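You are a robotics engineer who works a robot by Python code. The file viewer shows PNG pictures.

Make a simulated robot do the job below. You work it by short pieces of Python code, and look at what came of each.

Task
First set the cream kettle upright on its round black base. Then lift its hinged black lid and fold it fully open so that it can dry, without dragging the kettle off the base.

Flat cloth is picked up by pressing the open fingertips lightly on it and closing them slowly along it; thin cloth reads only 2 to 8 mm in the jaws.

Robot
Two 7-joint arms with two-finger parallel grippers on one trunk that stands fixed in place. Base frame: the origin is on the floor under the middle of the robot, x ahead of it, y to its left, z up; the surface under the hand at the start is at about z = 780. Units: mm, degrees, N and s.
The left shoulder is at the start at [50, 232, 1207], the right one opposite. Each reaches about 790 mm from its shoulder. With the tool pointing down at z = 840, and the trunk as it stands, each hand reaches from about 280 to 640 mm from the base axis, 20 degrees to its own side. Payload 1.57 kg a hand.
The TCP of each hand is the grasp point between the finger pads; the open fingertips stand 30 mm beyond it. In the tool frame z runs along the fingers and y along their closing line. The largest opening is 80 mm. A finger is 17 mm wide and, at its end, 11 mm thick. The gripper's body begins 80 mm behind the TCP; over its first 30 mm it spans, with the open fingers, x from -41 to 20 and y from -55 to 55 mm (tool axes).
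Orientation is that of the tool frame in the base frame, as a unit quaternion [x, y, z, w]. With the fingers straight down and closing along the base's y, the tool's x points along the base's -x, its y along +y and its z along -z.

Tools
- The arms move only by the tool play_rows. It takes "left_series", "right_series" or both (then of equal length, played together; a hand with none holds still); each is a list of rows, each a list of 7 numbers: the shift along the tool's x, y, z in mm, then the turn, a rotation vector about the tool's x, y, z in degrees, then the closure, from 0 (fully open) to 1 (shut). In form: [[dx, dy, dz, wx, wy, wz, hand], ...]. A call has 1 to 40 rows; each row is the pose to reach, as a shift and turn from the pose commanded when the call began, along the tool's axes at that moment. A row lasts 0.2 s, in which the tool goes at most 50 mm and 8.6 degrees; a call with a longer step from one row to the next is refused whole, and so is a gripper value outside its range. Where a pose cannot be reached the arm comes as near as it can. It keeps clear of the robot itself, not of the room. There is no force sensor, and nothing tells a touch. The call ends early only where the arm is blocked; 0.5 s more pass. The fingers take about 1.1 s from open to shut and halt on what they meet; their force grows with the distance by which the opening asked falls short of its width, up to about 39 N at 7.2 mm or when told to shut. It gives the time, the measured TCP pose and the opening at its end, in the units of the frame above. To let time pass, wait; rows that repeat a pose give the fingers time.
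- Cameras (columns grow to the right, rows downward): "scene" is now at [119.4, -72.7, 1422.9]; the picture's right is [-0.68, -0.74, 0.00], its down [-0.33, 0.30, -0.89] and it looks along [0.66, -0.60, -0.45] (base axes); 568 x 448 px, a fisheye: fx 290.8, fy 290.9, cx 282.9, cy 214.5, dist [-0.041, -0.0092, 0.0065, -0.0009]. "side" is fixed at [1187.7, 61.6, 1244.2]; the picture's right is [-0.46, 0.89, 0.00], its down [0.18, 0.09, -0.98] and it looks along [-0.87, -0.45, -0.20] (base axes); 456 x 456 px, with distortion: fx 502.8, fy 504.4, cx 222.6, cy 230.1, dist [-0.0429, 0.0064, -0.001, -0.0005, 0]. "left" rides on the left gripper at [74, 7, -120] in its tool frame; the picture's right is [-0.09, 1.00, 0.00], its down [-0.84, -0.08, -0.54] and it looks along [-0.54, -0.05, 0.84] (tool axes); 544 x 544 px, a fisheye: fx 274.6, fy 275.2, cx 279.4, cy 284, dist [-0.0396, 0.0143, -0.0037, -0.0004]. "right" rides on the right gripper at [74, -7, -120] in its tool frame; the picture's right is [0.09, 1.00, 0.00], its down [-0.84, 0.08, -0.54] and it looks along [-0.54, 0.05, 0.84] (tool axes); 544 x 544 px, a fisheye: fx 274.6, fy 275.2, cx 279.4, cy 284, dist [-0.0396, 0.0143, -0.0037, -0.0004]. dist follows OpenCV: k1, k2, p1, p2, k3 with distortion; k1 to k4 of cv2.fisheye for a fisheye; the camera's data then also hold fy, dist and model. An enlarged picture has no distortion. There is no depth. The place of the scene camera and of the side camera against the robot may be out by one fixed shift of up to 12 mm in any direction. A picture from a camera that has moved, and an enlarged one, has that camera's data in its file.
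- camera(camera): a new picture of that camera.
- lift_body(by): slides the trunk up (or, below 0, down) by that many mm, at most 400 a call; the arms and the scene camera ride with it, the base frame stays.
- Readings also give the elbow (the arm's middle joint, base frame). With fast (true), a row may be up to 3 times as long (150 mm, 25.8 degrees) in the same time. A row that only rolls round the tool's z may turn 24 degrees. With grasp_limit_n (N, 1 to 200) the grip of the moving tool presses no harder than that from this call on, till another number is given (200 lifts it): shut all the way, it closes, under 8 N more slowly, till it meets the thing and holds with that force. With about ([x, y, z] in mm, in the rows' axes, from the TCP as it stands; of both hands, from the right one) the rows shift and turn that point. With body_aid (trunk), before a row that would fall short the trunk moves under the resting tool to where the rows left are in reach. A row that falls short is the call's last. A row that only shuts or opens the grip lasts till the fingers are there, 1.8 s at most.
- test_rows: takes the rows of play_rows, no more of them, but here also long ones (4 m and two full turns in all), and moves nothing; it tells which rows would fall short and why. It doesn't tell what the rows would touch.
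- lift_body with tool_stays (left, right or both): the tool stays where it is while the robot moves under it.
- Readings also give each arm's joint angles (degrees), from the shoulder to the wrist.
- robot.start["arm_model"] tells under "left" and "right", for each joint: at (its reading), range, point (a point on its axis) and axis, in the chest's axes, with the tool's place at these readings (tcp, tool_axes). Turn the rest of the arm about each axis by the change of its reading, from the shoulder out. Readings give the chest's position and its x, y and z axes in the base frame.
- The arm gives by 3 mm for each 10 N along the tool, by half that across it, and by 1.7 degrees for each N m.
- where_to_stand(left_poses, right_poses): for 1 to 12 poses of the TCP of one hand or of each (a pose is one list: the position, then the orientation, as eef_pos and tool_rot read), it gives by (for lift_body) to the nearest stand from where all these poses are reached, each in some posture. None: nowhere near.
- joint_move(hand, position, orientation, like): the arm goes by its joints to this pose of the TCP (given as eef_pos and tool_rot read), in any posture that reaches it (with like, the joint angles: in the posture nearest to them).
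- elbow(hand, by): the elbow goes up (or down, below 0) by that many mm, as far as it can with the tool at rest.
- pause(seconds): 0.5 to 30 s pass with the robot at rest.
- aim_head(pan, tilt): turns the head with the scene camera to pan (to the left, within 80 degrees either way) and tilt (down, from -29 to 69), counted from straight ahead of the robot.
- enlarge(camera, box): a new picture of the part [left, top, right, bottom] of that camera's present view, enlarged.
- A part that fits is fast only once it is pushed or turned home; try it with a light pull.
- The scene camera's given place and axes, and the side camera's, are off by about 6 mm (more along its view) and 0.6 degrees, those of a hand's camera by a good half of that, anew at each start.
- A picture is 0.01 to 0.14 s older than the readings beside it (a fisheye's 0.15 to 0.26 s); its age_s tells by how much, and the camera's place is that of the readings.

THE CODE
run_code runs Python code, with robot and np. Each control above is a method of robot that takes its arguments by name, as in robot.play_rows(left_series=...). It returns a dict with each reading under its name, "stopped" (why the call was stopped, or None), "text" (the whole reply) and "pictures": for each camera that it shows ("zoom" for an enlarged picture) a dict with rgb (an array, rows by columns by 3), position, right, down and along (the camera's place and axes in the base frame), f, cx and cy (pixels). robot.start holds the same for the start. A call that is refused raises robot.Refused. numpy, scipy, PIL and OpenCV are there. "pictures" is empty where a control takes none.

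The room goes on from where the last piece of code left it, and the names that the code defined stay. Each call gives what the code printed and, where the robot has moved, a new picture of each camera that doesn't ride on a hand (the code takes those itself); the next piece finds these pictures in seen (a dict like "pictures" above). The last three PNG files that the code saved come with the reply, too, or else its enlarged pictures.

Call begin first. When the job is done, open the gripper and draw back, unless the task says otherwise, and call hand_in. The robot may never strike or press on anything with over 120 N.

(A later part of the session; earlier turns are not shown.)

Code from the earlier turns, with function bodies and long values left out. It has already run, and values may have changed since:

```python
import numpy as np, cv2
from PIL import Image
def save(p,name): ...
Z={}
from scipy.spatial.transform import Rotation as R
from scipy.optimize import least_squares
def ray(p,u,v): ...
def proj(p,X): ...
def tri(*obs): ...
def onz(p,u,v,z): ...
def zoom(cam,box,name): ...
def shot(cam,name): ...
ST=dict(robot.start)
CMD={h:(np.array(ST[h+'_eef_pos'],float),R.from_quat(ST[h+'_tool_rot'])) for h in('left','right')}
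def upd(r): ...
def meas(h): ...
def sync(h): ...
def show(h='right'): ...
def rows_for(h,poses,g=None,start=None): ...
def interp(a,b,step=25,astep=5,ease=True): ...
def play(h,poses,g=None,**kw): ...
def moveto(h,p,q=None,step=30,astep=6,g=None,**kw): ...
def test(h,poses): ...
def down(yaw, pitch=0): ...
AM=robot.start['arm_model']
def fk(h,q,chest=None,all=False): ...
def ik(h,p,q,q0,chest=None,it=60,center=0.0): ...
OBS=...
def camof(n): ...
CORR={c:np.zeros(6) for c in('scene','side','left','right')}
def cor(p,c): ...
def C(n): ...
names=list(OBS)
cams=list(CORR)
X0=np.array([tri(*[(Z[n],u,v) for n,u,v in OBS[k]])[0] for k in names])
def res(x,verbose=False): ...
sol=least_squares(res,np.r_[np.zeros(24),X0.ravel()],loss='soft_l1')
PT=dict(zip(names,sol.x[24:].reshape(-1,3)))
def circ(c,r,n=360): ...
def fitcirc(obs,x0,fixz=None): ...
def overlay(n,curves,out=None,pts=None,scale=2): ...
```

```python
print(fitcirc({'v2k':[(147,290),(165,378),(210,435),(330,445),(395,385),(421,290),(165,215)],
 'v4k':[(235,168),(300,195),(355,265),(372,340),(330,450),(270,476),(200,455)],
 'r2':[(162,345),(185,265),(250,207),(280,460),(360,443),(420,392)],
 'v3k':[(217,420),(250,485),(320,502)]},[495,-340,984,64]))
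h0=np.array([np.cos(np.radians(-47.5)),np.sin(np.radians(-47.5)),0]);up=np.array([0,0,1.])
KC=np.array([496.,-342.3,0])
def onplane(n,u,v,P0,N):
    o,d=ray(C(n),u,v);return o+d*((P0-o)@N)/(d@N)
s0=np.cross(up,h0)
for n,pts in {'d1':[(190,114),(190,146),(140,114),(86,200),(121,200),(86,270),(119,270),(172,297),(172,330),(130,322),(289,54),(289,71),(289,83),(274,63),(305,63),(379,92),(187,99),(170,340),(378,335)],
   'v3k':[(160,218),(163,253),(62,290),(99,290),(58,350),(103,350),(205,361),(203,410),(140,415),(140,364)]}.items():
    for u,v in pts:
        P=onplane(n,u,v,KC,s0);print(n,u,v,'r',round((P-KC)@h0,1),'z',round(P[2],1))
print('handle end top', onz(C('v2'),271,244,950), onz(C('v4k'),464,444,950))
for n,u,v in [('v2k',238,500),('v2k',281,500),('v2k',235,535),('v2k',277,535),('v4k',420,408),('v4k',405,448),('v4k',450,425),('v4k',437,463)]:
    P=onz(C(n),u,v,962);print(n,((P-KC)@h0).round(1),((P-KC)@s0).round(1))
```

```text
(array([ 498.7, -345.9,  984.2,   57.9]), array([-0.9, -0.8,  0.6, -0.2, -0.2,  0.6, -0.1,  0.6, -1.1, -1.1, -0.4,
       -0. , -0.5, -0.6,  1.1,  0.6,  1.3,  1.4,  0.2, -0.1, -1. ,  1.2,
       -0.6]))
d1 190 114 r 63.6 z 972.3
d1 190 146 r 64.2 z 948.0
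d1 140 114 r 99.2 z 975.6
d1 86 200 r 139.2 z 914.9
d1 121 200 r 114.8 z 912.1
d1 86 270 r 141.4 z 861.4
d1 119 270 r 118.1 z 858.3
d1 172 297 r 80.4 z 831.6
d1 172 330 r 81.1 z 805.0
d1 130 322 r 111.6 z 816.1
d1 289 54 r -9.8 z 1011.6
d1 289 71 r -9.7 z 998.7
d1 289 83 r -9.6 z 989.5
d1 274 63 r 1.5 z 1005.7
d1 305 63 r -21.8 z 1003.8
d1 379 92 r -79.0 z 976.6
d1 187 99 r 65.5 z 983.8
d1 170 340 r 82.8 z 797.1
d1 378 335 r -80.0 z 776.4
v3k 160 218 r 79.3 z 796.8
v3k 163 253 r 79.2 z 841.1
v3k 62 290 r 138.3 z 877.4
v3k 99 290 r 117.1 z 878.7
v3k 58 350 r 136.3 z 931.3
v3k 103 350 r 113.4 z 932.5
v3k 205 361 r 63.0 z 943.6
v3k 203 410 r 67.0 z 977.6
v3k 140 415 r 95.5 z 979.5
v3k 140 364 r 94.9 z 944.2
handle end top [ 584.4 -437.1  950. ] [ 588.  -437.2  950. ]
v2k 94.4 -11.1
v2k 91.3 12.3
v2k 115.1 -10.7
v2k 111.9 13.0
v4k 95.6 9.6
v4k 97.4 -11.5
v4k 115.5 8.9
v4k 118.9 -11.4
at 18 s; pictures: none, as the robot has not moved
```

```python
KC=np.array([498.3,-344.9,0]);BC=np.array([543.6,-649.,0])
def hv(az): return np.array([np.cos(np.radians(az)),np.sin(np.radians(az)),0])
rng=np.random.default_rng(0)
def sols(h,p,q,chest,n=30):
    rg=np.array(AM[h]['range']);out=[]
    for i in range(n):
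        x,e,a,pts=ik(h,p,q,rng.uniform(rg[:,0],rg[:,1]),chest,it=70,center=0.1)
        if e<0.5 and a<0.2 and not any(np.abs(x-o[0]).max()<15 for o in out): out.append((x,pts))
    return out
for cz in (1126,):
  ch=[0.3,-0.1,cz]
  for nm,p,q in [('pick',KC+122*h0+915*up,down(-47.5,3)),('place110',BC+122*hv(110)+933*up,down(110,3)),('place140',BC+122*hv(140)+933*up,down(140,3)),('place170',BC+122*hv(170)+933*up,down(170,3))]:
    print(nm,p.round())
    for x,pts in sols('right',p,q,ch,14): print('   ',x.round(),'elbow',pts[3].round(),'reach',np.linalg.norm(pts[5]-pts[1]).round())
```

```text
pick [ 581. -435.  915.]
    [ 105.    7.  135.   40.   42.   72. -166.] elbow [ 335. -281. 1186.] reach 558.0
    [ 89.   1.  89.  40. -89. -87.   7.] elbow [ 345. -256. 1124.] reach 558.0
    [  79.   38.  -59.   40. -116.   96. -135.] elbow [ 291. -399. 1091.] reach 558.0
    [  97.    2.  111.   40. -112.  -79.    8.] elbow [ 342. -261. 1156.] reach 558.0
    [  73.    9.   36.   40.  146.  104. -164.] elbow [ 331. -291. 1057.] reach 558.0
    [ 102.   37. -126.   40.  -63.   78. -135.] elbow [ 292. -397. 1166.] reach 558.0
place110 [ 502. -534.  933.]
    [ 97.  13. 102.  44.  76.  89.  14.] elbow [ 330. -319. 1158.] reach 553.0
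    [  75.   52.  -48.   44.   64. -105. -124.] elbow [ 240. -455. 1088.] reach 553.0
    [ 102.   55. -114.   44.  -73.   88.   57.] elbow [ 233. -462. 1158.] reach 553.0
    [91. 13. 87. 44. 93. 96. 13.] elbow [ 333. -318. 1130.] reach 553.0
    [ -63.  136.   19.   44.  144.  -76. -132.] elbow [ 250. -434. 1207.] reach 553.0
    [-63. 136.  19.  44. -35.  76.  48.] elbow [ 250. -434. 1207.] reach 553.0
    [  79.   54.  -61.   44. -107.  101.   57.] elbow [ 236. -461. 1102.] reach 553.0
place140 [ 450. -571.  933.]
    [-60. 120.  36.  54. -61.  81.  23.] elbow [ 194. -482. 1192.] reach 535.0
    [  84.   15.   76.   54.  -77. -102.  153.] elbow [ 329. -326. 1102.] reach 535.0
    [ 84.  15.  76.  54. 102. 102. -27.] elbow [ 329. -326. 1103.] reach 535.0
    [  82.   66.  -72.   54.   82.  -99. -153.] elbow [ 187. -493. 1113.] reach 535.0
    [ 92.  67. -89.  54. -90.  95.  27.] elbow [ 186. -495. 1131.] reach 535.0
place170 [ 423. -628.  933.]
    [-57. 125.  13.  44. 138. -77. 158.] elbow [ 204. -472. 1204.] reach 553.0
    [ 73.  31.  51.  44. 135. 110. -52.] elbow [ 289. -396. 1067.] reach 553.0
    [-58. 137. -20.  44.  -5.  72. -34.] elbow [ 240. -436. 1223.] reach 553.0
    [103.  26. 110.  44.  60.  83. -55.] elbow [ 301. -379. 1177.] reach 553.0
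    [ 94.  67. -93.  44. -90.  95. -14.] elbow [ 182. -496. 1134.] reach 553.0
    [ 90.  67. -85.  44.  86. -96. 166.] elbow [ 182. -496. 1127.] reach 553.0
    [ 91.  25.  87.  44. -92. -94. 122.] elbow [ 310. -373. 1132.] reach 553.0
    [ 105.   66. -115.   44.  -79.   90.  -14.] elbow [ 183. -494. 1153.] reach 553.0
    [  63.   58.  -20.   44.   44. -111.  159.] elbow [ 204. -477. 1069.] reach 553.0
at 18 s; pictures: none, as the robot has not moved
```

```python
qn=ST['right_joint angles']
for p in ([330,-500,1150],[300,-520,1120],[330,-560,1150],[280,-520,1180]):
    p=np.array(p,float);q=down(-45,0)
    xa,e,a,pa=ik('right',p,q,[-30,110,30,80,110,-90,30])
    xb,e2,a2,pb=ik('right',p,q,[120,70,-120,80,110,-90,30])
    dev=max(np.linalg.norm(fk('right',xa+(xb-xa)*t)[0]-p) for t in np.linspace(0,1,21))
    zmin=min(fk('right',xa+(xb-xa)*t)[0][2] for t in np.linspace(0,1,21))
    print(p,xa.round(),round(e,1),xb.round(),round(e2,1),pa[3].round(),pb[3].round(),'dev',round(dev),round(zmin))
```

```text
[ 330. -500. 1150.] [   3.   97.   20.   96.  100. -112.   54.] 0.0 [ 167.   83. -144.   95.   99. -112.   55.] 9.7 [  67. -523. 1251.] [  77. -523. 1248.] dev 35 1117
[ 300. -520. 1120.] [ -63.   83.   87.  102.   92. -112.   51.] 15.2 [  77.   97.  -54.  101.   96. -112.   51.] 0.0 [  39. -527. 1199.] [  36. -527. 1222.] dev 44 1104
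[ 330. -560. 1150.] [   2.   98.   19.   84.   96. -112.   41.] 0.0 [ 167.   84. -144.   83.   93. -112.   41.] 10.3 [  67. -523. 1253.] [  75. -524. 1243.] dev 40 1111
[ 280. -520. 1180.] [  38.  107.  -15.   98.  107. -112.   48.] 0.0 [  39.  106.  -15.   98.  107. -112.   48.] 0.0 [  16. -516. 1280.] [  17. -517. 1278.] dev 0 1180
at 18 s; pictures: none, as the robot has not moved
```

```python
p=np.array([350,-535,1130.]);q=down(-45,10)
xa,e,a,pa=ik('right',p,q,[-10,97,30,85,100,-100,45]);xb,e2,a2,pb=ik('right',p,q,[110,75,-110,85,90,-100,45])
print(xa.round(),e,xb.round(),e2,pa[3].round(),pb[3].round())
for A,B in ((np.array(ST['right_joint angles']),xa),(xa,xb)):
    print([fk('right',A+(B-A)*t)[0].round().tolist() for t in np.linspace(0,1,6)])
moveto('right',[420,-500,1130],down(-50,5),astep=8);show()
r=robot.joint_move(hand='right',position=list(p),orientation=list(q.as_quat()),like=list(xa));upd(r);CMD['right']=(p,q);show()
```

```text
[  -3.   89.   29.   98.   85. -110.   50.] 8.292545616040659e-05 [ 126.   90. -100.   98.   85. -109.   50.] 0.007635051931408884 [  68. -527. 1211.] [  67. -527. 1214.]
[[500.0, -440.0, 1109.0], [456.0, -479.0, 1126.0], [417.0, -506.0, 1134.0], [385.0, -524.0, 1135.0], [363.0, -533.0, 1133.0], [350.0, -535.0, 1130.0]]
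[[350.0, -535.0, 1130.0], [351.0, -534.0, 1131.0], [352.0, -534.0, 1132.0], [351.0, -534.0, 1132.0], [351.0, -535.0, 1131.0], [350.0, -535.0, 1130.0]]
t=21.5 right p=[ 419.1 -499.8 1129.6] x=[-0.642  0.761 -0.093] y=[ 0.764  0.645 -0.001] z=[ 0.059 -0.072 -0.996] w=80.0 q=[-24.3, 115.1, 26.4, 84.3, 108.4, -89.1, 55.6] elbow=[121.6, -493.4, 1317.3] stopped=None dcmd=[-0.9  0.2 -0.4] drot=[-0.29 -0.18  0.15]
t=23.0 right p=[ 349.2 -535.6 1130.6] x=[-0.699  0.695 -0.171] y=[ 0.705  0.709 -0.001] z=[ 0.12  -0.121 -0.985] w=80.0 q=[-3.7, 89.2, 29.5, 97.8, 84.5, -109.5, 49.9] elbow=[68.5, -523.6, 1211.7] stopped=None dcmd=[-0.8 -0.6  0.6] drot=[0.09 0.16 0.15]
at 23 s; pictures: scene, side
```

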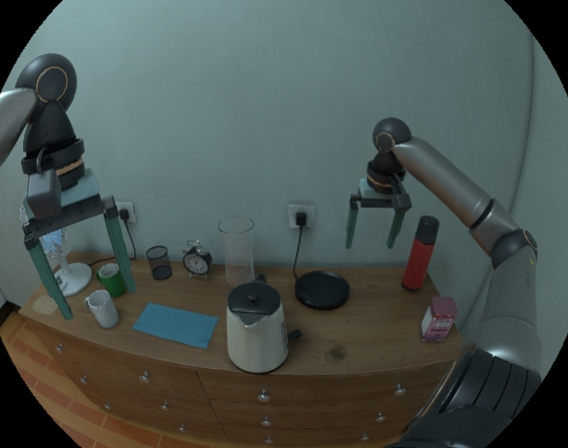

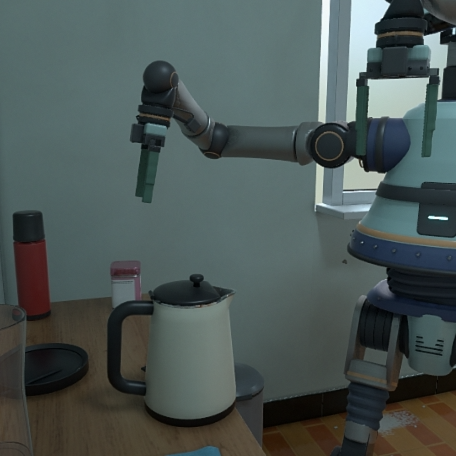

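```python
r=robot.joint_move(hand='right',position=list(p),orientation=list(q.as_quat()),like=[120,89,-95,98,85,-109,50]);upd(r);CMD['right']=(p,q);show()
moveto('right',[450,-470,1150],down(-47.5,3));show()
print(ST['chest position'])
```

```text
t=27.1 right p=[ 349.5 -534.4 1130.5] x=[-0.697  0.696 -0.171] y=[ 0.706  0.708 -0.001] z=[ 0.12  -0.121 -0.985] w=80.0 q=[-3.7, 89.5, 29.3, 97.7, 84.7, -109.4, 50.0] elbow=[68.0, -526.8, 1211.8] stopped=None dcmd=[-0.5  0.6  0.5] drot=[0.1  0.15 0.05]
t=29.0 right p=[ 452.  -466.5 1152. ] x=[-0.673  0.738 -0.05 ] y=[ 0.739  0.674 -0.004] z=[ 0.031 -0.04  -0.999] w=80.0 q=[-33.5, 124.0, 33.0, 76.3, 115.8, -89.9, 53.4] elbow=[160.0, -469.2, 1343.4] stopped=None dcmd=[2.  3.5 2. ] drot=[-0.06  0.27 -0.15]
[-0.4, -0.0, 1208.1]
at 29 s; pictures: scene, side
```

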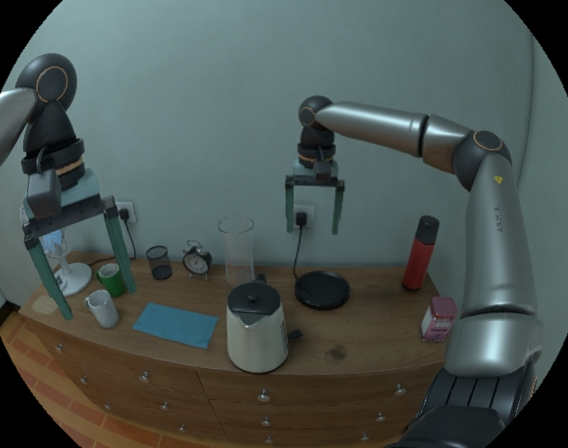

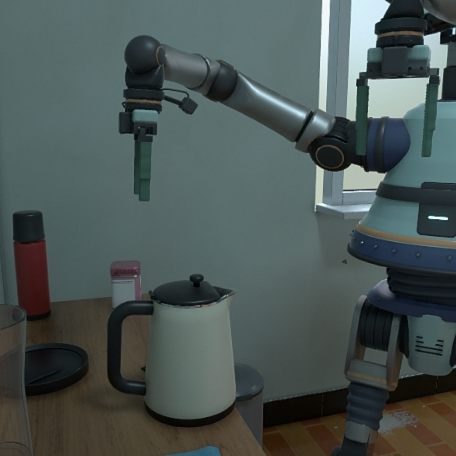

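```python
print(r['text'])
p=np.array([400,-500,1100.]);q=down(-47.5,5)
xb,e2,a2,pb=ik('right',p,q,[110,65,-110,80,100,-90,50]);print(xb.round(),e2,pb[3].round())
A=np.array(ST['right_joint angles']);print([fk('right',A+(xb-A)*t)[0].round().tolist() for t in np.linspace(0,1,6)])
try:
    r=robot.joint_move(hand='right',position=list(p),orientation=list(q.as_quat()),like=[float(v) for v in xb]);upd(r);CMD['right']=(p,q);show();print(r['text'])
except robot.Refused as e: print('refused',e)
```

```text
time: 27.1
left_eef_pos: [407.8, -51.5, 1232.3]
left_tool_rot: [-0.001, 1.0, 0.0, -0.001]
left_gripper_width: 79.9
left_joint angles: [114.8, -3.3, -76.3, 63.7, 108.1, -111.0, 73.4]
left_elbow: [314.4, 195.8, 1335.6]
right_eef_pos: [349.5, -534.4, 1130.5]
right_tool_rot: [0.381, 0.921, -0.033, 0.079]
right_gripper_width: 80.0
right_joint angles: [-3.7, 89.5, 29.3, 97.7, 84.7, -109.4, 50.0]
right_elbow: [68.0, -526.8, 1211.8]
trunk travel left (down, up): [-375.0, 68.0]
chest position: [-0.3, 0.1, 1208.1]
chest axes: [[1.0, 0.0, 0.0], [0.0, 1.0, 0.0], [0.0, 0.0, 1.0]]
head pan, tilt: [-42.5, 26.6]
[ 123.   80. -109.   91.   91. -101.   57.] 0.0011632500653228823 [ 112. -519. 1241.]
[[451.0, -468.0, 1151.0], [366.0, -569.0, 1166.0], [313.0, -599.0, 1118.0], [322.0, -572.0, 1067.0], [364.0, -526.0, 1059.0], [400.0, -500.0, 1100.0]]
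t=34.5 right p=[ 399.4 -498.8 1099.5] x=[-0.675  0.732 -0.088] y=[ 0.735  0.678 -0.003] z=[ 0.058 -0.067 -0.996] w=80.0 q=[112.7, 80.7, -97.8, 91.6, 89.6, -101.8, 57.5] elbow=[114.5, -520.4, 1234.7] stopped=None dcmd=[-0.6  1.2 -0.5] drot=[-0.16  0.06  0.16]
time: 34.5
left_eef_pos: [407.5, -51.5, 1232.3]
left_tool_rot: [-0.001, 1.0, 0.0, -0.001]
left_gripper_width: 79.9
left_joint angles: [114.1, -3.0, -76.4, 64.7, 107.8, -110.5, 73.9]
left_elbow: [315.3, 199.1, 1336.6]
right_eef_pos: [399.4, -498.8, 1099.5]
right_tool_rot: [0.401, 0.915, -0.019, 0.04]
right_gripper_width: 80.0
right_joint angles: [112.7, 80.7, -97.8, 91.6, 89.6, -101.8, 57.5]
right_elbow: [114.5, -520.4, 1234.7]
trunk travel left (down, up): [-376.0, 66.0]
chest position: [-1.1, -0.2, 1214.2]
chest axes: [[1.0, 0.0, 0.0002], [0.0, 1.0, -0.0002], [-0.0002, 0.0002, 1.0]]
head pan, tilt: [-42.5, 26.6]
at 35 s; pictures: scene, side
```

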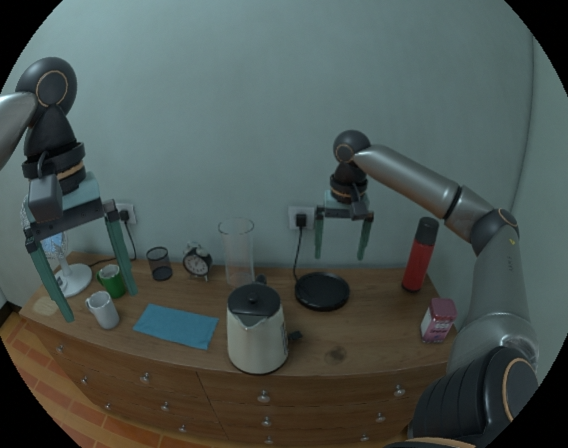

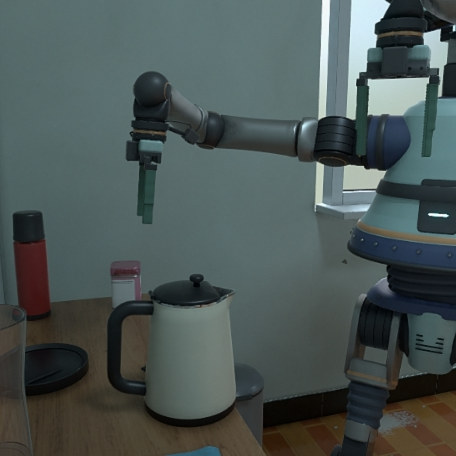

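```python
r=robot.lift_body(by=-60,tool_stays='right');upd(r);sync('left');show();print(ST['chest position'])
def kpose(c,H,dz=0,r_=121,pitch=4,z=915):
    return (np.array([c[0],c[1],0])+r_*hv(H)+(z+dz)*up,down(H,pitch))
path=[kpose(KC,-47.5,130),kpose(KC,-47.5,0),kpose(KC,-47.5,50)]
pa=path[-1][0];HF=115;pb=kpose(BC,HF,50)[0]
for t in (0.25,0.5,0.75,1):
    path.append((pa+(pb-pa)*t,down(-47.5+(HF+47.5)*t,4)))
path.append(kpose(BC,HF,17))
print(test('right',path))
x=ST['right_joint angles']
for p,q in path:
    x,e,a,pts=ik('right',p,q,x);print(p.round(),x.round(),round(e,1),np.linalg.norm(pts[5]-pts[1]).round())
```

```text
t=36.0 right p=[ 400.  -499.6 1101.6] x=[-0.675  0.732 -0.088] y=[ 0.735  0.678 -0.001] z=[ 0.059 -0.065 -0.996] w=80.0 q=[117.3, 76.7, -93.2, 86.3, 90.4, -110.9, 56.0] elbow=[127.3, -514.7, 1195.6] stopped=None dcmd=[0.  0.4 1.6] drot=[-0.05  0.02  0.17]
[0.8, 0.3, 1154.7]
every row is in reach
[ 580. -434. 1045.] [103.  38. -98.  37.  93. -96.  46.] 0.0 562.0
[ 580. -434.  915.] [ 90.  41. -98.  43.  93. -82.  49.] 0.0 554.0
[ 580. -434.  965.] [ 95.  41. -98.  43.  93. -87.  49.] 0.0 554.0
[ 558. -460.  965.] [ 95.  49. -97.  50.  94. -86.   7.] 0.0 543.0
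[ 536. -487.  965.] [ 95.  54. -95.  50.  95. -88. -37.] 0.0 542.0
[ 514. -513.  965.] [ 95.  56. -94.  47.  96. -91. -83.] 0.0 547.0
[ 492. -539.  965.] [  95.   57.  -95.   45.   95.  -94. -128.] 0.0 551.0
[ 492. -539.  932.] [  90.   58.  -95.   45.   96.  -90. -128.] 0.0 551.0
at 36 s; pictures: scene, side
```

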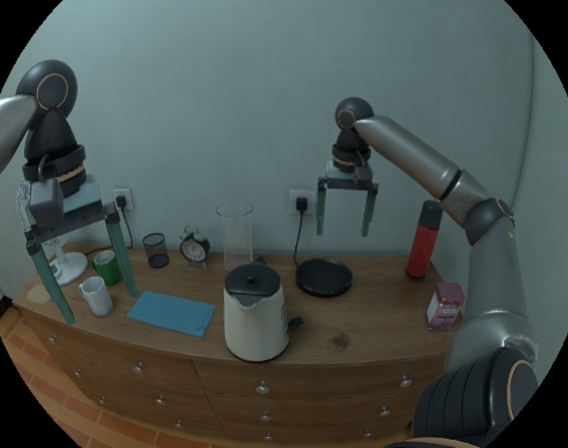

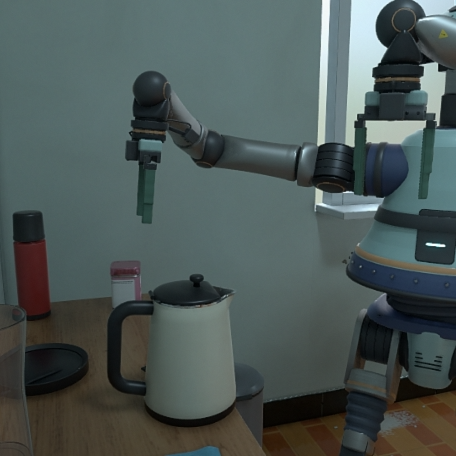

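```python
def lidpose(H,th,side,tilt,phi,cam=1,c=BC,dz=17,back=18):
    h=hv(H);s=np.cross(up,h);hinge=c+62*h+(983+dz)*up;knob=c-12*h+(1004+dz)*up
    d=np.sin(np.radians(tilt))*side*s+np.cos(np.radians(tilt))*(-up*np.cos(np.radians(phi))+h*np.sin(np.radians(phi)))
    x=up-(up@d)*d;x=cam*x/np.linalg.norm(x);y=np.cross(d,x)
    Rr=R.from_rotvec(s*np.radians(th))
    return hinge+Rr.apply(knob-back*d-hinge),Rr*R.from_matrix(np.stack([x,y,d],1))
rg=np.array(AM['right']['range'])
for H,side in ((100,1),(110,1),(120,1),(160,-1),(170,-1),(180,-1)):
  for tilt in (50,65):
   for cz in (1050,1140):
    x=np.array([95,56,-94,47,96,-91,0.]);out=[];ok=True
    for th in range(0,121,15):
        p,q=lidpose(H,th,side,tilt,0)
        x,e,a,pts=ik('right',p,q,x,[0,0,cz],center=0.05 if th==0 else 0)
        out.append((x,e,np.linalg.norm(pts[5]-pts[1]),pts[5][2],pts[3][2]))
    print(H,side,tilt,cz,'err',round(max(o[1] for o in out),1),'reach',round(max(o[2] for o in out)),'minz',round(min(o[3] for o in out)),round(min(o[4] for o in out)),out[0][0].round(),out[4][0].round(),out[-1][0].round())
```

```text
100 1 50 1050 err 169.4 reach 578 minz 990 1044 [ 110.   35. -128.   20.  108. -110.  -35.] [ 108.   21. -144.   20.   74. -112.  -13.] [  92.   16. -144.   20.   43. -112.   29.]
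100 1 50 1140 err 160.9 reach 578 minz 1006 1096 [ 103.   36. -123.   20.  104. -110.  -34.] [ 100.   22. -144.   20.   79. -112.   -6.] [  84.   15. -144.   20.   51. -112.   39.]
100 1 65 1050 err 180.1 reach 578 minz 1022 1060 [ 108.   33. -128.   20.  107. -110.  -33.] [ 106.   21. -144.   20.   77. -112.  -13.] [  95.   16. -144.   20.   53. -112.   33.]
100 1 65 1140 err 171.6 reach 578 minz 1044 1116 [ 101.   34. -125.   20.  105. -110.  -32.] [  99.   22. -144.   20.   82. -112.   -5.] [  88.   15. -143.   20.   63. -112.   44.]
110 1 50 1050 err 165.8 reach 581 minz 982 1010 [ 110.   32. -135.   20.  109. -110.  -44.] [ 108.   22. -144.   20.   70. -109.  -17.] [  85.   14. -144.    5.   38. -112.   25.]
110 1 50 1140 err 161.2 reach 578 minz 990 1088 [ 103.   33. -132.   20.  108. -110.  -43.] [  99.   23. -144.   20.   74. -106.   -9.] [  83.   17. -144.   20.   46. -112.   41.]
110 1 65 1050 err 175.3 reach 577 minz 1015 1058 [ 108.   30. -135.   21.  107. -110.  -42.] [ 106.   22. -144.   21.   69. -112.  -17.] [  95.   17. -144.   21.   50. -112.   35.]
110 1 65 1140 err 170.0 reach 578 minz 1028 1107 [ 101.   31. -133.   20.  106. -110.  -40.] [  98.   22. -144.   20.   75. -112.   -9.] [  87.   16. -144.   20.   58. -112.   45.]
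120 1 50 1050 err 154.6 reach 579 minz 977 1030 [ 110.   30. -139.   20.  106. -110.  -54.] [ 108.   23. -144.   20.   68. -102.  -21.] [  89.   18. -144.   17.   38. -112.   33.]
120 1 50 1140 err 128.0 reach 580 minz 975 1067 [ 101.   35. -114.   20.   77. -112.  -51.] [  99.   25. -136.   21.   63. -101.  -13.] [  78.   16. -144.   13.   43. -112.   41.]
120 1 65 1050 err 163.5 reach 581 minz 1008 1023 [ 108.   27. -141.   20.  104. -110.  -51.] [ 106.   22. -144.   20.   64. -112.  -20.] [  88.   16. -144.    5.   44. -112.   29.]
120 1 65 1140 err 160.8 reach 578 minz 1013 1100 [ 100.   28. -139.   20.  104. -110.  -49.] [  97.   23. -144.   20.   70. -110.  -12.] [  85.   18. -144.   20.   53. -112.   45.]
160 -1 50 1050 err 134.4 reach 578 minz 980 911 [ 108.   59.  -75.   20.  107. -110.   68.] [  92.   63.   -5.   20.   76. -104.   39.] [ 32.  52.  53.  50. 111. -95.  -3.]
160 -1 50 1140 err 142.8 reach 578 minz 980 988 [  97.   60.  -71.   20.  111. -110.   66.] [ 72.  64.  -2.  19.  90. -98.  32.] [ 24.  52.  47.  38. 121. -97. -19.]
160 -1 65 1050 err 140.9 reach 579 minz 1034 1023 [ 103.   61.  -70.   20.  113. -110.   63.] [  90.   67.  -19.   22.  101. -111.   42.] [  67.   67.   -1.   16.  127. -109.  -20.]
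160 -1 65 1140 err 150.3 reach 579 minz 1044 1072 [  92.   61.  -66.   20.  117. -109.   61.] [  76.   65.   -6.   19.   96. -112.   31.] [  48.   65.   -0.   18.  139. -108.  -28.]
170 -1 50 1050 err 138.1 reach 580 minz 1018 1017 [ 108.   57.  -79.   20.  106. -110.   57.] [ 103.   68.  -35.   20.   97. -111.   38.] [  63.   68.   -0.   15.  135. -108.  -18.]
170 -1 50 1140 err 145.1 reach 579 minz 1024 1062 [  98.   58.  -76.   20.  109. -110.   56.] [  81.   66.  -13.   19.   93. -112.   29.] [  44.   64.    2.   18.  148. -107.  -24.]
170 -1 65 1050 err 145.6 reach 581 minz 1138 1097 [ 104.   58.  -75.   20.  111. -110.   53.] [ 106.   68.  -46.   20.  114. -110.   41.] [ 106.   67.  -13.    5.   99. -112.  -31.]
170 -1 65 1140 err 152.9 reach 581 minz 1152 1153 [  95.   59.  -72.   20.  114. -109.   51.] [  98.   62.  -26.    5.   95. -112.   26.] [  87.   65.  -11.    5.  110. -112.  -38.]
180 -1 50 1050 err 141.2 reach 581 minz 1128 1093 [ 109.   55.  -82.   20.  105. -111.   47.] [ 113.   68.  -58.   20.  112. -110.   33.] [ 104.   68.  -12.    5.  105. -112.  -26.]
180 -1 50 1140 err 160.4 reach 581 minz 1162 1158 [  99.   56.  -80.   20.  108. -110.   46.] [  95.   63.  -21.    7.   86. -112.   21.] [  89.   66.  -10.    5.  113. -112.  -37.]
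180 -1 65 1050 err 149.7 reach 581 minz 1148 1101 [ 105.   56.  -79.   20.  109. -110.   43.] [ 109.   68.  -44.   20.  112. -110.   42.] [ 110.   68.  -12.    5.   98. -112.  -24.]
180 -1 65 1140 err 164.7 reach 581 minz 1189 1142 [  97.   57.  -77.   20.  112. -110.   42.] [ 102.   61.  -27.    5.   91. -112.   25.] [  82.   68.   -4.   17.  112. -111.  -29.]
at 36 s; pictures: none, as the robot has not moved
```

```python
for H,side in ((100,-1),(110,-1),(120,-1),(160,1),(170,1),(180,1)):
  for tilt in (50,65):
   for cz in (1140,):
    x=np.array([95,56,-94,67,96,-60,0.]);out=[];ok=True
    for th in range(0,121,15):
        p,q=lidpose(H,th,side,tilt,0)
        if th==0:
            ss=[ik('right',p,q,[95,56,-94,67,96,-60,q7],[0,0,cz]) for q7 in (-120,0,120)];x=min(ss,key=lambda s:s[1]+s[2])[0]
        x,e,a,pts=ik('right',p,q,x,[0,0,cz])
        out.append((x,e,np.linalg.norm(pts[5]-pts[1]),pts[5][2],pts[3][2]))
    print(H,side,tilt,cz,'err',round(max(o[1] for o in out),1),'reach',round(max(o[2] for o in out)),'minz',round(min(o[3] for o in out)),round(min(o[4] for o in out)),out[0][0].round(),out[4][0].round(),out[-1][0].round())
```

```text
100 -1 50 1140 err 53.0 reach 562 minz 1052 1073 [ 96.  73. -92.  37. 127. -61. 125.] [ 150.   95. -144.  100.   35.  -41.  169.] [ 134.  106. -144.  119.  -34.  -45.  169.]
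100 -1 65 1140 err 32.2 reach 549 minz 1046 1047 [ 80.  80. -83.  46. 149. -48. 110.] [ 84.  97. -88.  94.  43. -12. 167.] [ 140.  114. -144.  112.  -38.  -20.  169.]
110 -1 50 1140 err 34.3 reach 578 minz 1005 911 [ 94.  65. -89.  20. 133. -74. 109.] [100.  97. -97.  96.  54. -26. 151.] [ 167.  144. -144.  108.   75.   -8.   32.]
110 -1 65 1140 err 5.4 reach 581 minz 1005 1046 [ 81.  62. -55.   8. 126. -77.  96.] [ 57.  99. -66.  87. 160. -10.  51.] [ 127.  105. -144.  101.   85.   28.   55.]
120 -1 50 1140 err 53.1 reach 578 minz 984 911 [ 89.  64. -63.  20. 114. -87. 105.] [ 65.  99. -68.  89. 103. -17. 104.] [ 167.  144. -144.  101.  -47.   15.  157.]
120 -1 65 1140 err 106.0 reach 581 minz 954 1050 [ 74.  63. -25.  20. 103. -91. 100.] [ 85.  62. -68.   5. 150. -74.  32.] [ 52.  56. -20.   5. 161. -85. -51.]
160 1 50 1140 err 142.9 reach 581 minz 893 1009 [  94.   27. -120.    7.   69.  -88.  -91.] [  95.   25. -144.    5.   76.  -67.  -39.] [  64.   25. -129.    5.   12.  -84.   66.]
160 1 65 1140 err 37.5 reach 578 minz 1010 1143 [  93.   30. -124.   20.   57.  -92.  -80.] [ 114.   54. -133.   76.   36.  -98.   -7.] [ 109.   57. -144.   90.   16. -112.   63.]
170 1 50 1140 err 170.3 reach 581 minz 867 1005 [  95.   28. -121.    8.   70.  -81.  -98.] [  96.   29. -144.    5.   82.  -57.  -49.] [ 55.  30. -36.   5. -89. -74.  78.]
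170 1 65 1140 err 131.4 reach 581 minz 931 1028 [  87.   20. -118.    5.   55.  -77.  -94.] [  90.   24. -144.    5.   67.  -69.  -32.] [  69.   25. -144.    5.   35.  -80.   62.]
180 1 50 1140 err 0.0 reach 561 minz 980 1114 [ 104.   42. -123.   38.   65.  -80.  -91.] [ 124.   85. -124.  100.   22.  -69.  -30.] [ 112.   92. -144.  106.  -36.  -84.   59.]
180 1 65 1140 err 0.0 reach 548 minz 1005 1144 [ 104.   41. -132.   47.   54.  -82.  -77.] [ 122.   72. -133.   94.   20.  -83.  -16.] [ 109.   82. -138.  105.  -16.  -97.   56.]
at 36 s; pictures: none, as the robot has not moved
```

```python
def ik2(h,p,q,x0,chest,wc=0.02):
    rg=np.array(AM[h]['range']);lo=rg[:,0]+3;hi=rg[:,1]-3;mid=(lo+hi)/2;hw=(hi-lo)/2;Qd=q.as_matrix();x0=np.clip(np.array(x0,float),lo+.1,hi-.1)
    def f(x):
        pp,Q=fk(h,x,chest);return np.r_[(pp-p),3*np.degrees(R.from_matrix(Q@Qd.T).as_rotvec()),0.01*(x-x0),0.6*((x-mid)/hw)**4]
    def jac(x):
        pp,Q,pts,axs=fk(h,x,chest,True)
        return np.vstack([np.radians(np.cross(axs,pp-pts).T),3*axs.T,0.01*np.eye(7),np.diag(2.4*((x-mid)/hw)**3/hw)])
    s=least_squares(f,x0,jac,bounds=(lo,hi),max_nfev=60);pts=fk(h,s.x,chest,True)[2]
    return s.x,np.linalg.norm(s.fun[:6]),pts
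import time;t0=time.time()
for H,side in ((112,-1),):
  for tilt,phi in ((60,-30),(50,-20),(65,-50)):
   for cz in (1140,1050):
    for seed in ([95,70,-94,67,120,-60,100.],[95,70,-94,67,-60,60,-80.]):
        x=seed;out=[]
        for th in range(0,121,15):
            p,q=lidpose(H,th,side,tilt,phi);x,e,pts=ik2('right',p,q,x,[0,0,cz]);out.append((x,e,np.linalg.norm(pts[5]-pts[1]),pts[5][2],pts[3][2]))
        print(H,tilt,phi,cz,'err',round(max(o[1] for o in out),1),'reach',round(max(o[2] for o in out)),'minz',round(min(o[3] for o in out)),round(min(o[4] for o in out)),out[0][0].round(),out[4][0].round(),out[-1][0].round())
print(time.time()-t0)
```

```text
112 60 -30 1140 err 0.0 reach 537 minz 955 1122 [ 82.  83. -84.  53. 144. -41. 118.] [ 105.   99. -115.   92.   96.   10.  115.] [  68.   89. -105.   86.   83.   64.   76.]
112 60 -30 1140 err 0.0 reach 537 minz 955 1126 [ 86.  83. -90.  53. -34.  41. -63.] [ 101.   99. -112.   92.  -83.  -11.  -65.] [  67.   89. -104.   86.  -97.  -64. -104.]
112 60 -30 1050 err 0.0 reach 541 minz 955 1043 [100.  81. -85.  51. 125. -52. 132.] [101.  99. -94.  93.  74.  -7. 138.] [ 70.  98. -91.  95.  80.  48.  79.]
112 60 -30 1050 err 0.0 reach 541 minz 955 1045 [101.  81. -87.  51. -54.  52. -48.] [  99.   99.  -93.   93. -106.    6.  -42.] [  69.   98.  -90.   95. -100.  -48. -101.]
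112 50 -20 1140 err 36.5 reach 549 minz 974 911 [ 92.  77. -88.  46. 125. -53. 131.] [ 152.  107. -144.   99.   30.  -22.  169.] [ 167.  144. -144.   99.  -30.   20.  147.]
112 50 -20 1140 err 53.0 reach 549 minz 998 961 [ 94.  77. -91.  46. -54.  53. -49.] [ 141.  104. -139.   99. -161.   20.    4.] [ 152.  132. -144.  105. -161.  -12.  -71.]
112 50 -20 1050 err 22.0 reach 559 minz 958 856 [108.  73. -88.  40. 113. -65. 137.] [111.  98. -99.  99.  43. -26. 168.] [ 167.  134. -144.  105.  -25.    8.  151.]
112 50 -20 1050 err 24.0 reach 559 minz 963 878 [109.  73. -90.  40. -66.  65. -43.] [ 104.   98.  -92.   99. -138.   26.  -10.] [ 162.  129. -144.  106. -161.   -7.  -69.]
112 65 -50 1140 err 0.0 reach 522 minz 959 898 [ 40.  85. -47.  60. 161. -30. 103.] [  0.  49.  33.  84. 110. -28.  63.] [ 17.  26.  50.  75. 113. -67. -18.]
112 65 -50 1140 err 63.1 reach 522 minz 1020 935 [ 80.  86. -92.  60.  -8.  29. -83.] [ 145.  107. -144.   86.   10.   13. -169.] [ 167.  137. -141.  100.  -66.   27. -169.]
112 65 -50 1050 err 15.4 reach 519 minz 971 899 [ 94.  87. -87.  61. 139. -36. 125.] [ 152.  105. -138.   87.  149.  -12.   54.] [ 167.  123. -144.   89.  160.  -34.  -28.]
112 65 -50 1050 err 43.7 reach 519 minz 1001 885 [ 95.  87. -89.  61. -41.  36. -55.] [ 140.  102. -131.   87.   -8.   10. -146.] [ 167.  127. -139.  100.  -57.   26. -169.]
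3.522662878036499
at 36 s; pictures: none, as the robot has not moved
```

```python
p,q=kpose(KC,-47.5,125)
moveto('right',[480,-465,1090],q);moveto('right',p,q,step=20);robot.pause(seconds=0.5);show()
shot('right','v5');zoom('right',[200,100,350,280],'v5k')
def handle_curve(c,H,dz=0,off=0):
    h=hv(H);P=[]
    for r_ in np.linspace(62,100,20): P.append((r_,961))
    for a in np.linspace(90,0,15): P.append((99.5+25*np.cos(np.radians(a)),936+25*np.sin(np.radians(a))))
    for z in np.linspace(936,844,40): P.append((124.5,z))
    for a in np.linspace(0,-90,15): P.append((99.5+25*np.cos(np.radians(a)),844+25*np.sin(np.radians(a))))
    for r_ in np.linspace(100,76,12): P.append((r_,819))
    return np.array([np.array([c[0],c[1],0])+r_*h+(z+dz)*up+off*np.cross(up,h) for r_,z in P])
overlay('v5k',[handle_curve(KC,-47.5),handle_curve(KC,-47.5,0,11.5),handle_curve(KC,-47.5,0,-11.5),circ(KC+984*up,58),np.array([PT['hinge'],PT['knob']])])
```

```text
t=39.7 right p=[ 581.1 -433.1 1039.9] x=[-0.675  0.735 -0.069] y=[0.736 0.676 0.002] z=[ 0.048 -0.05  -0.998] w=80.0 q=[103.1, 37.5, -96.8, 36.1, 92.4, -96.2, 45.5] elbow=[290.3, -395.5, 1202.8] stopped=None dcmd=[ 1.1  1.  -0.1] drot=[ 0.11 -0.05  0.07]
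at 40 s; pictures: scene, side, v5.png, v5k.png, v5k_o.png
```

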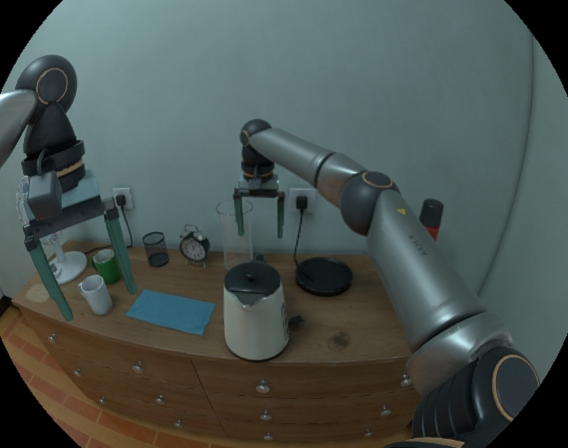

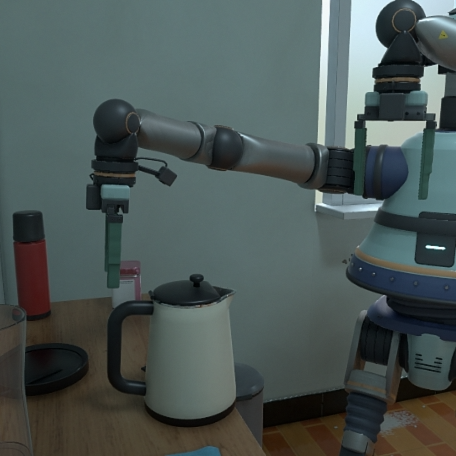

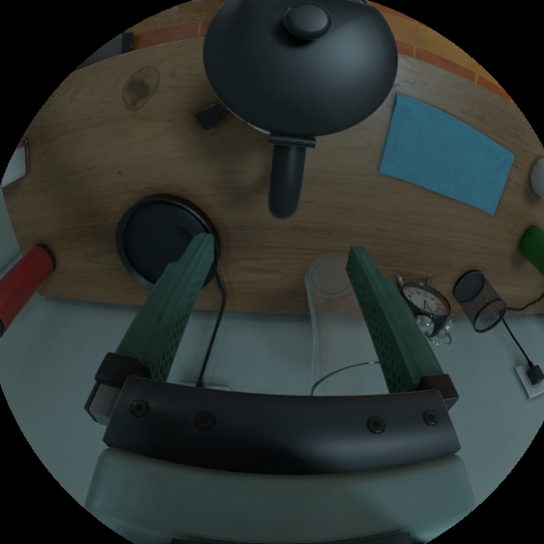

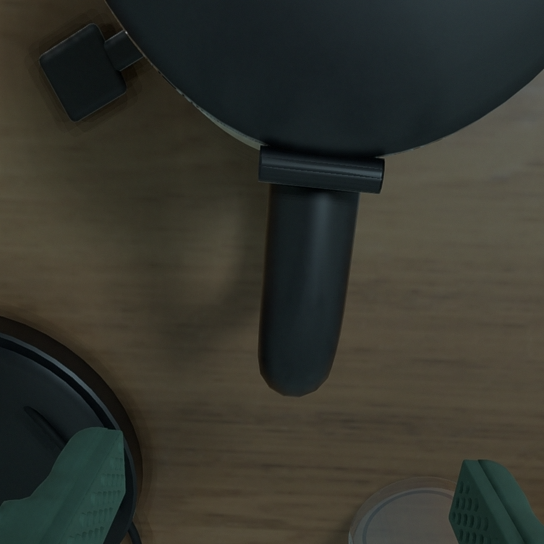

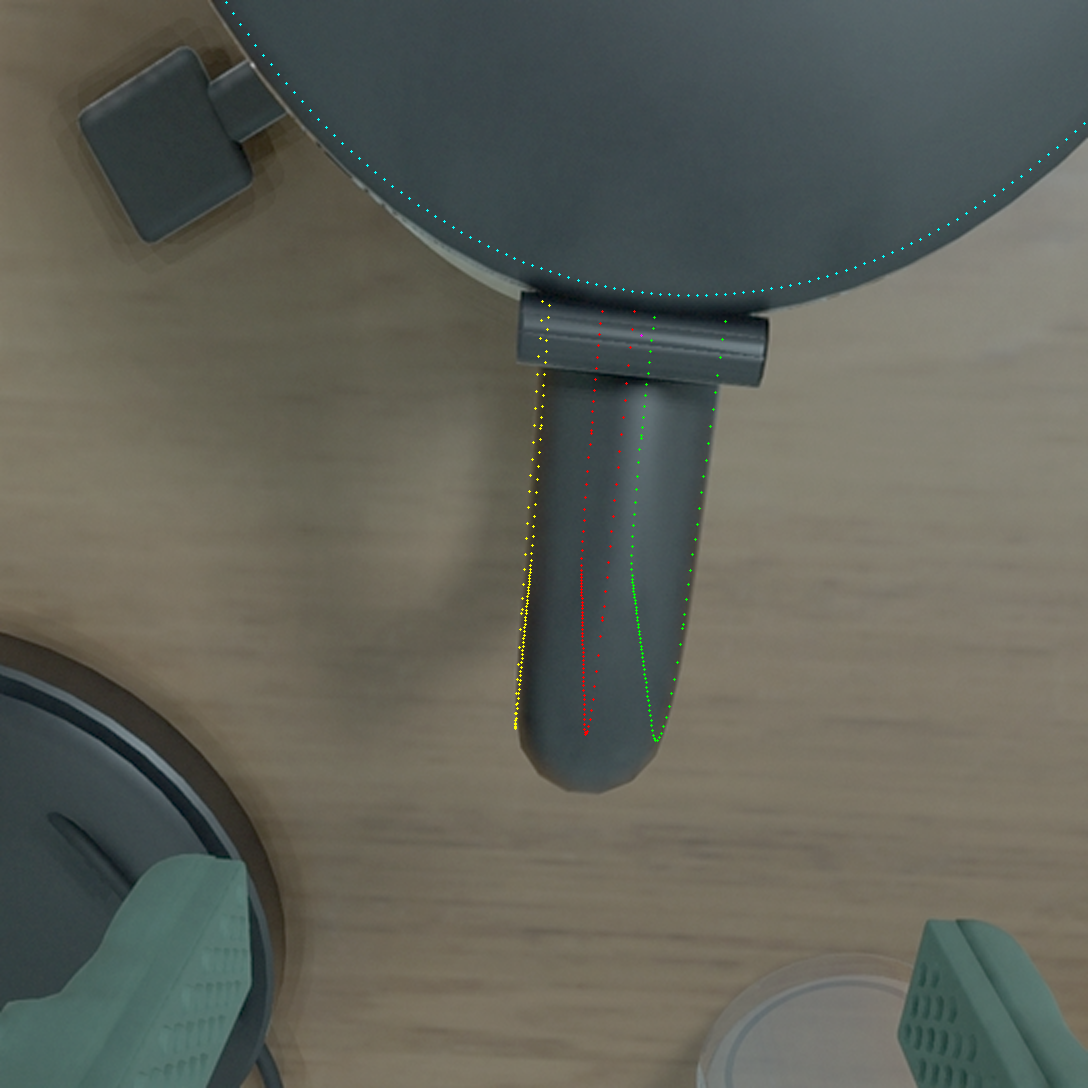

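```python
p,q=kpose(KC,-47.5,0,r_=122)
moveto('right',p+45*up,q,step=20);moveto('right',p,q,step=10);robot.pause(seconds=0.5);show()
def fingers(h='right',w=None):
    p,q=meas(h);w=ST[h+'_gripper_width'] if w is None else w;out=[]
    for sg in(1,-1):
        P=[(x,sg*w/2,z) for x in(-8.5,8.5) for z in np.linspace(-60,30,40)]+[(x,sg*w/2,30) for x in np.linspace(-8.5,8.5,8)]
        out.append(p+q.apply(np.array(P)))
    return out
shot('right','v6');zoom('side',[80,240,220,380],'d3')
overlay('d3',[handle_curve(KC,-47.5)]+fingers());overlay('v6',[handle_curve(KC,-47.5)]+fingers())
```

```text
t=43.5 right p=[ 580.5 -433.9  915. ] x=[-0.675  0.735 -0.07 ] y=[0.736 0.677 0.005] z=[ 0.051 -0.048 -0.998] w=80.0 q=[90.3, 41.0, -97.8, 42.6, 92.8, -82.3, 49.0] elbow=[282.9, -409.1, 1147.3] stopped=None dcmd=[-0.2  0.9  0. ] drot=[ 0.17 -0.2   0.07]
at 44 s; pictures: scene, side, d3.png, d3_o.png, v6_o.png
```

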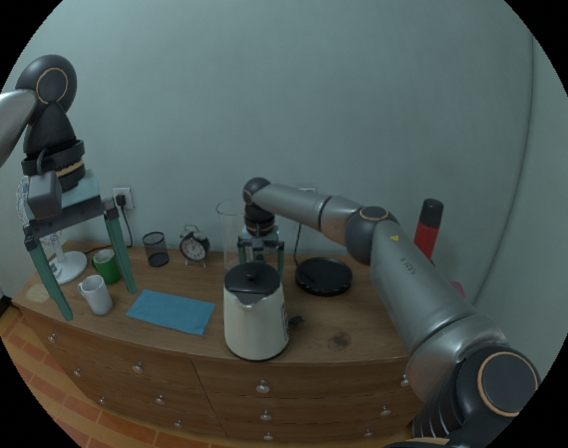

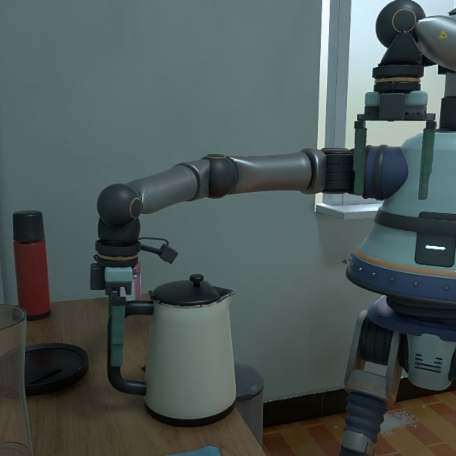

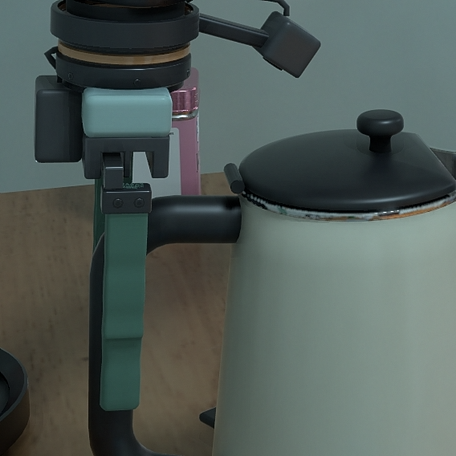

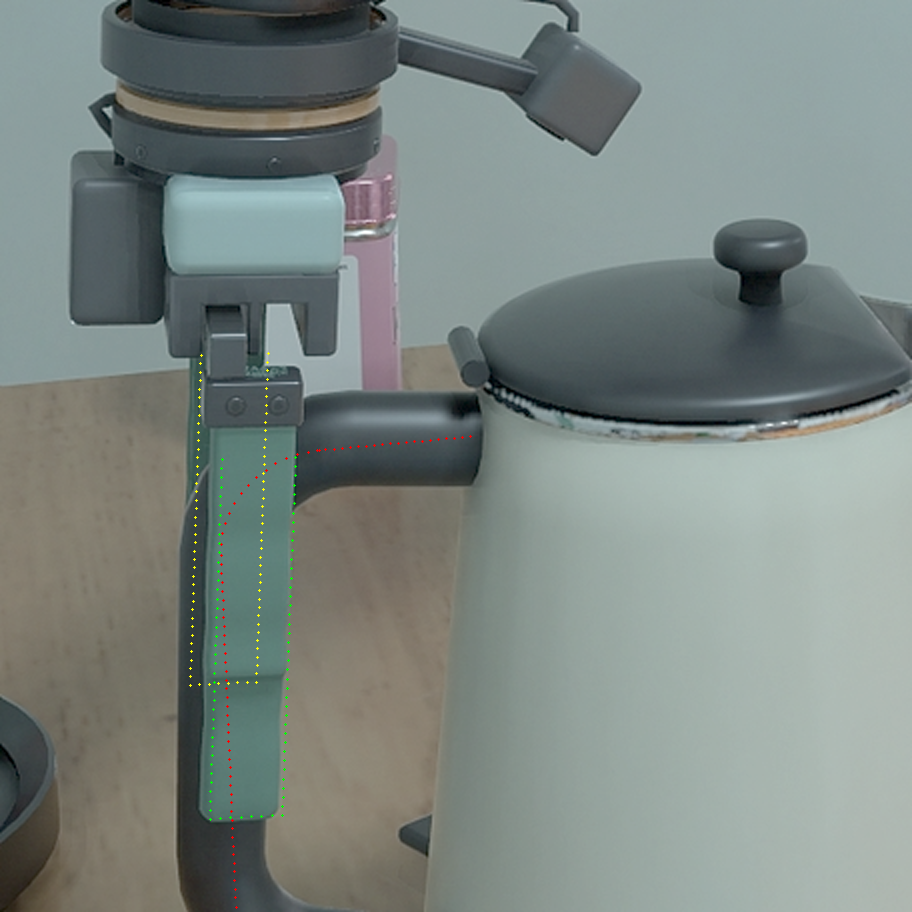

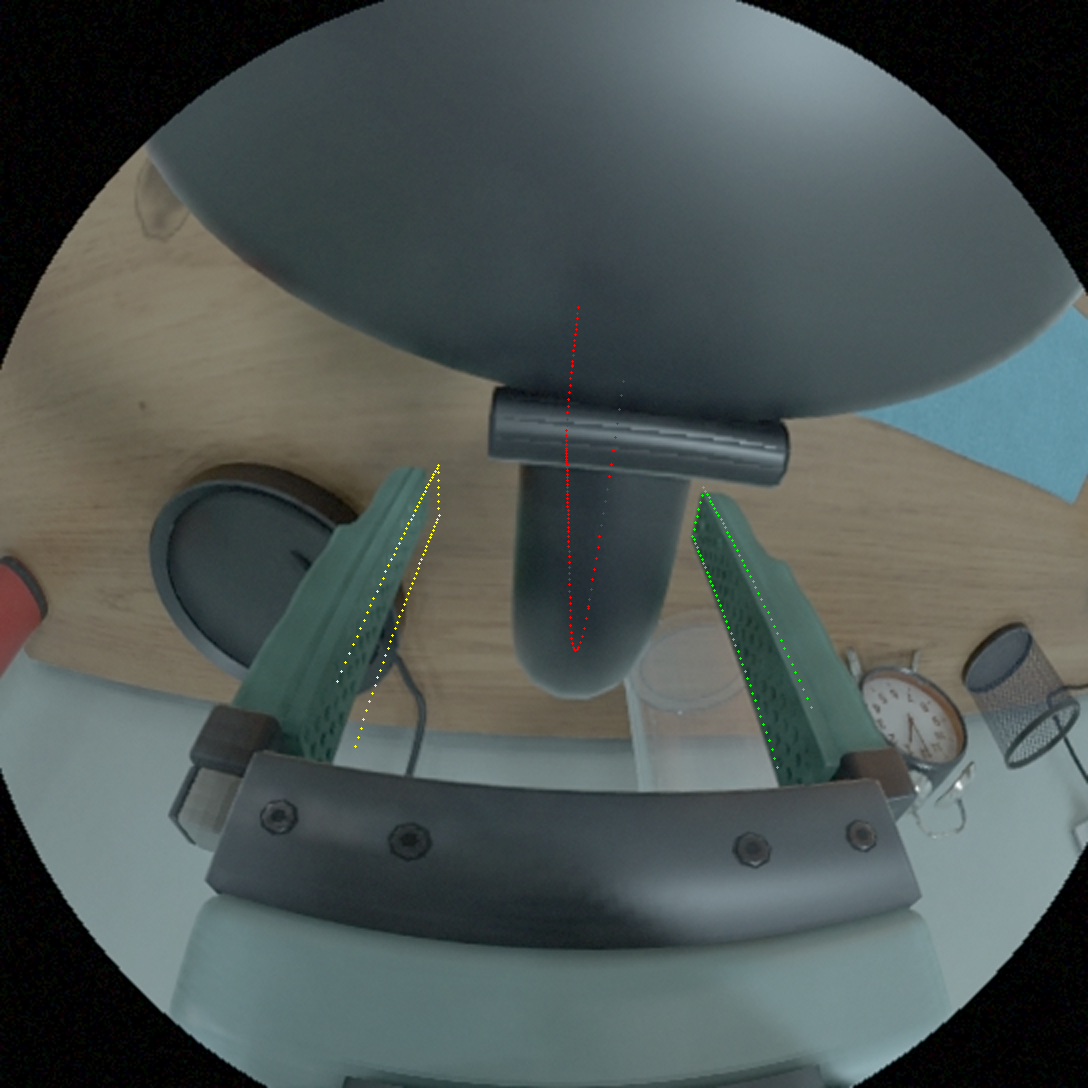

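```python
p,q=CMD['right'];p=p+q.apply([0,1.3,0])
play('right',[(p,q)]*2)
play('right',[(p,q)]*2,g=[0.55,0.55]);show()
play('right',[(p,q)]*8,g=list(np.linspace(0.6,0.8,6))+[1,1]);robot.pause(seconds=0.5);show()
G0=meas('right')
shot('right','v7');zoom('side',[80,250,260,430],'d4')
```

```text
t=45.7 right p=[ 581.3 -432.6  915.9] x=[-0.675  0.735 -0.07 ] y=[0.736 0.677 0.005] z=[ 0.051 -0.048 -0.998] w=36.4 q=[90.3, 40.8, -97.7, 42.3, 92.8, -82.3, 49.0] elbow=[282.7, -408.9, 1147.9] stopped=None dcmd=[-0.4  1.4  0.9] drot=[ 0.17 -0.2   0.07]
t=47.9 right p=[ 581.5 -432.5  915.9] x=[-0.675  0.735 -0.07 ] y=[0.736 0.677 0.005] z=[ 0.051 -0.048 -0.998] w=23.7 q=[90.3, 40.7, -97.7, 42.2, 92.8, -82.3, 49.0] elbow=[282.7, -408.9, 1147.9] stopped=None dcmd=[-0.2  1.5  0.9] drot=[ 0.17 -0.2   0.07]
at 48 s; pictures: scene, side, v7.png, d4.png
```

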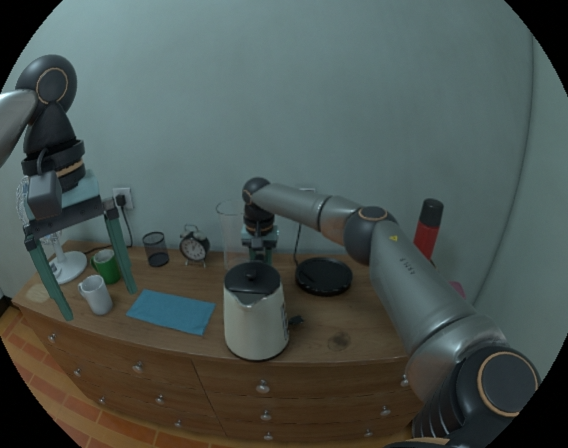

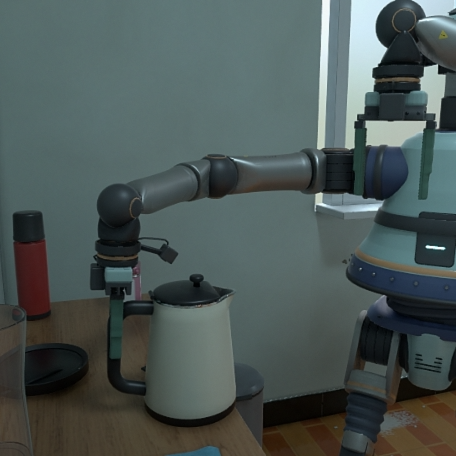

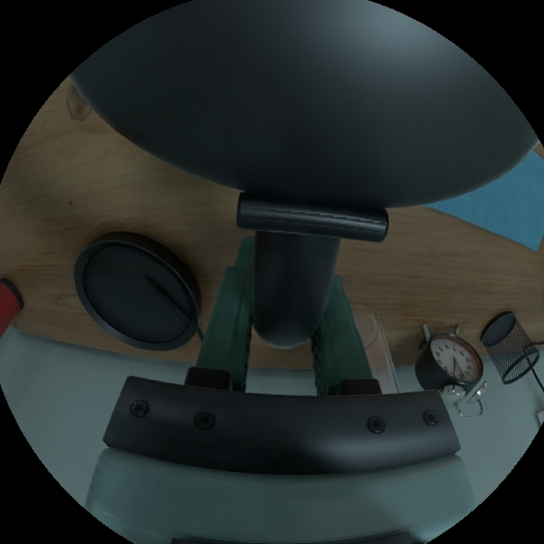

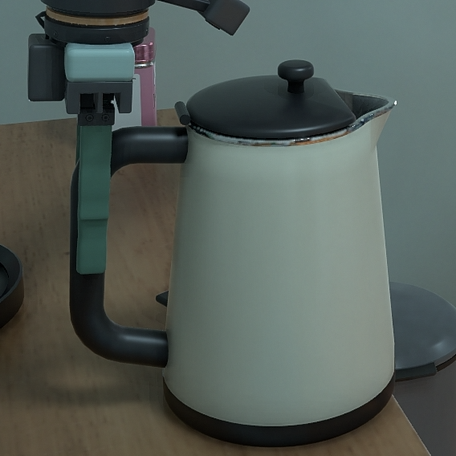

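```python
p,q=CMD['right']
moveto('right',p+20*up,q,step=4);robot.pause(seconds=1);show()
shot('right','v8');zoom('side',[80,250,260,430],'d5')
```

```text
t=50.4 right p=[ 582.3 -435.7  934. ] x=[-0.674  0.734 -0.081] y=[0.737 0.676 0.   ] z=[ 0.055 -0.059 -0.997] w=23.7 q=[92.1, 40.8, -97.2, 42.3, 92.1, -84.2, 48.9] elbow=[287.1, -407.4, 1155.6] stopped=None dcmd=[ 0.6 -1.7 -1. ] drot=[-0.44 -0.44  0.06]
at 51 s; pictures: scene, side, v8.png, d5.png
```

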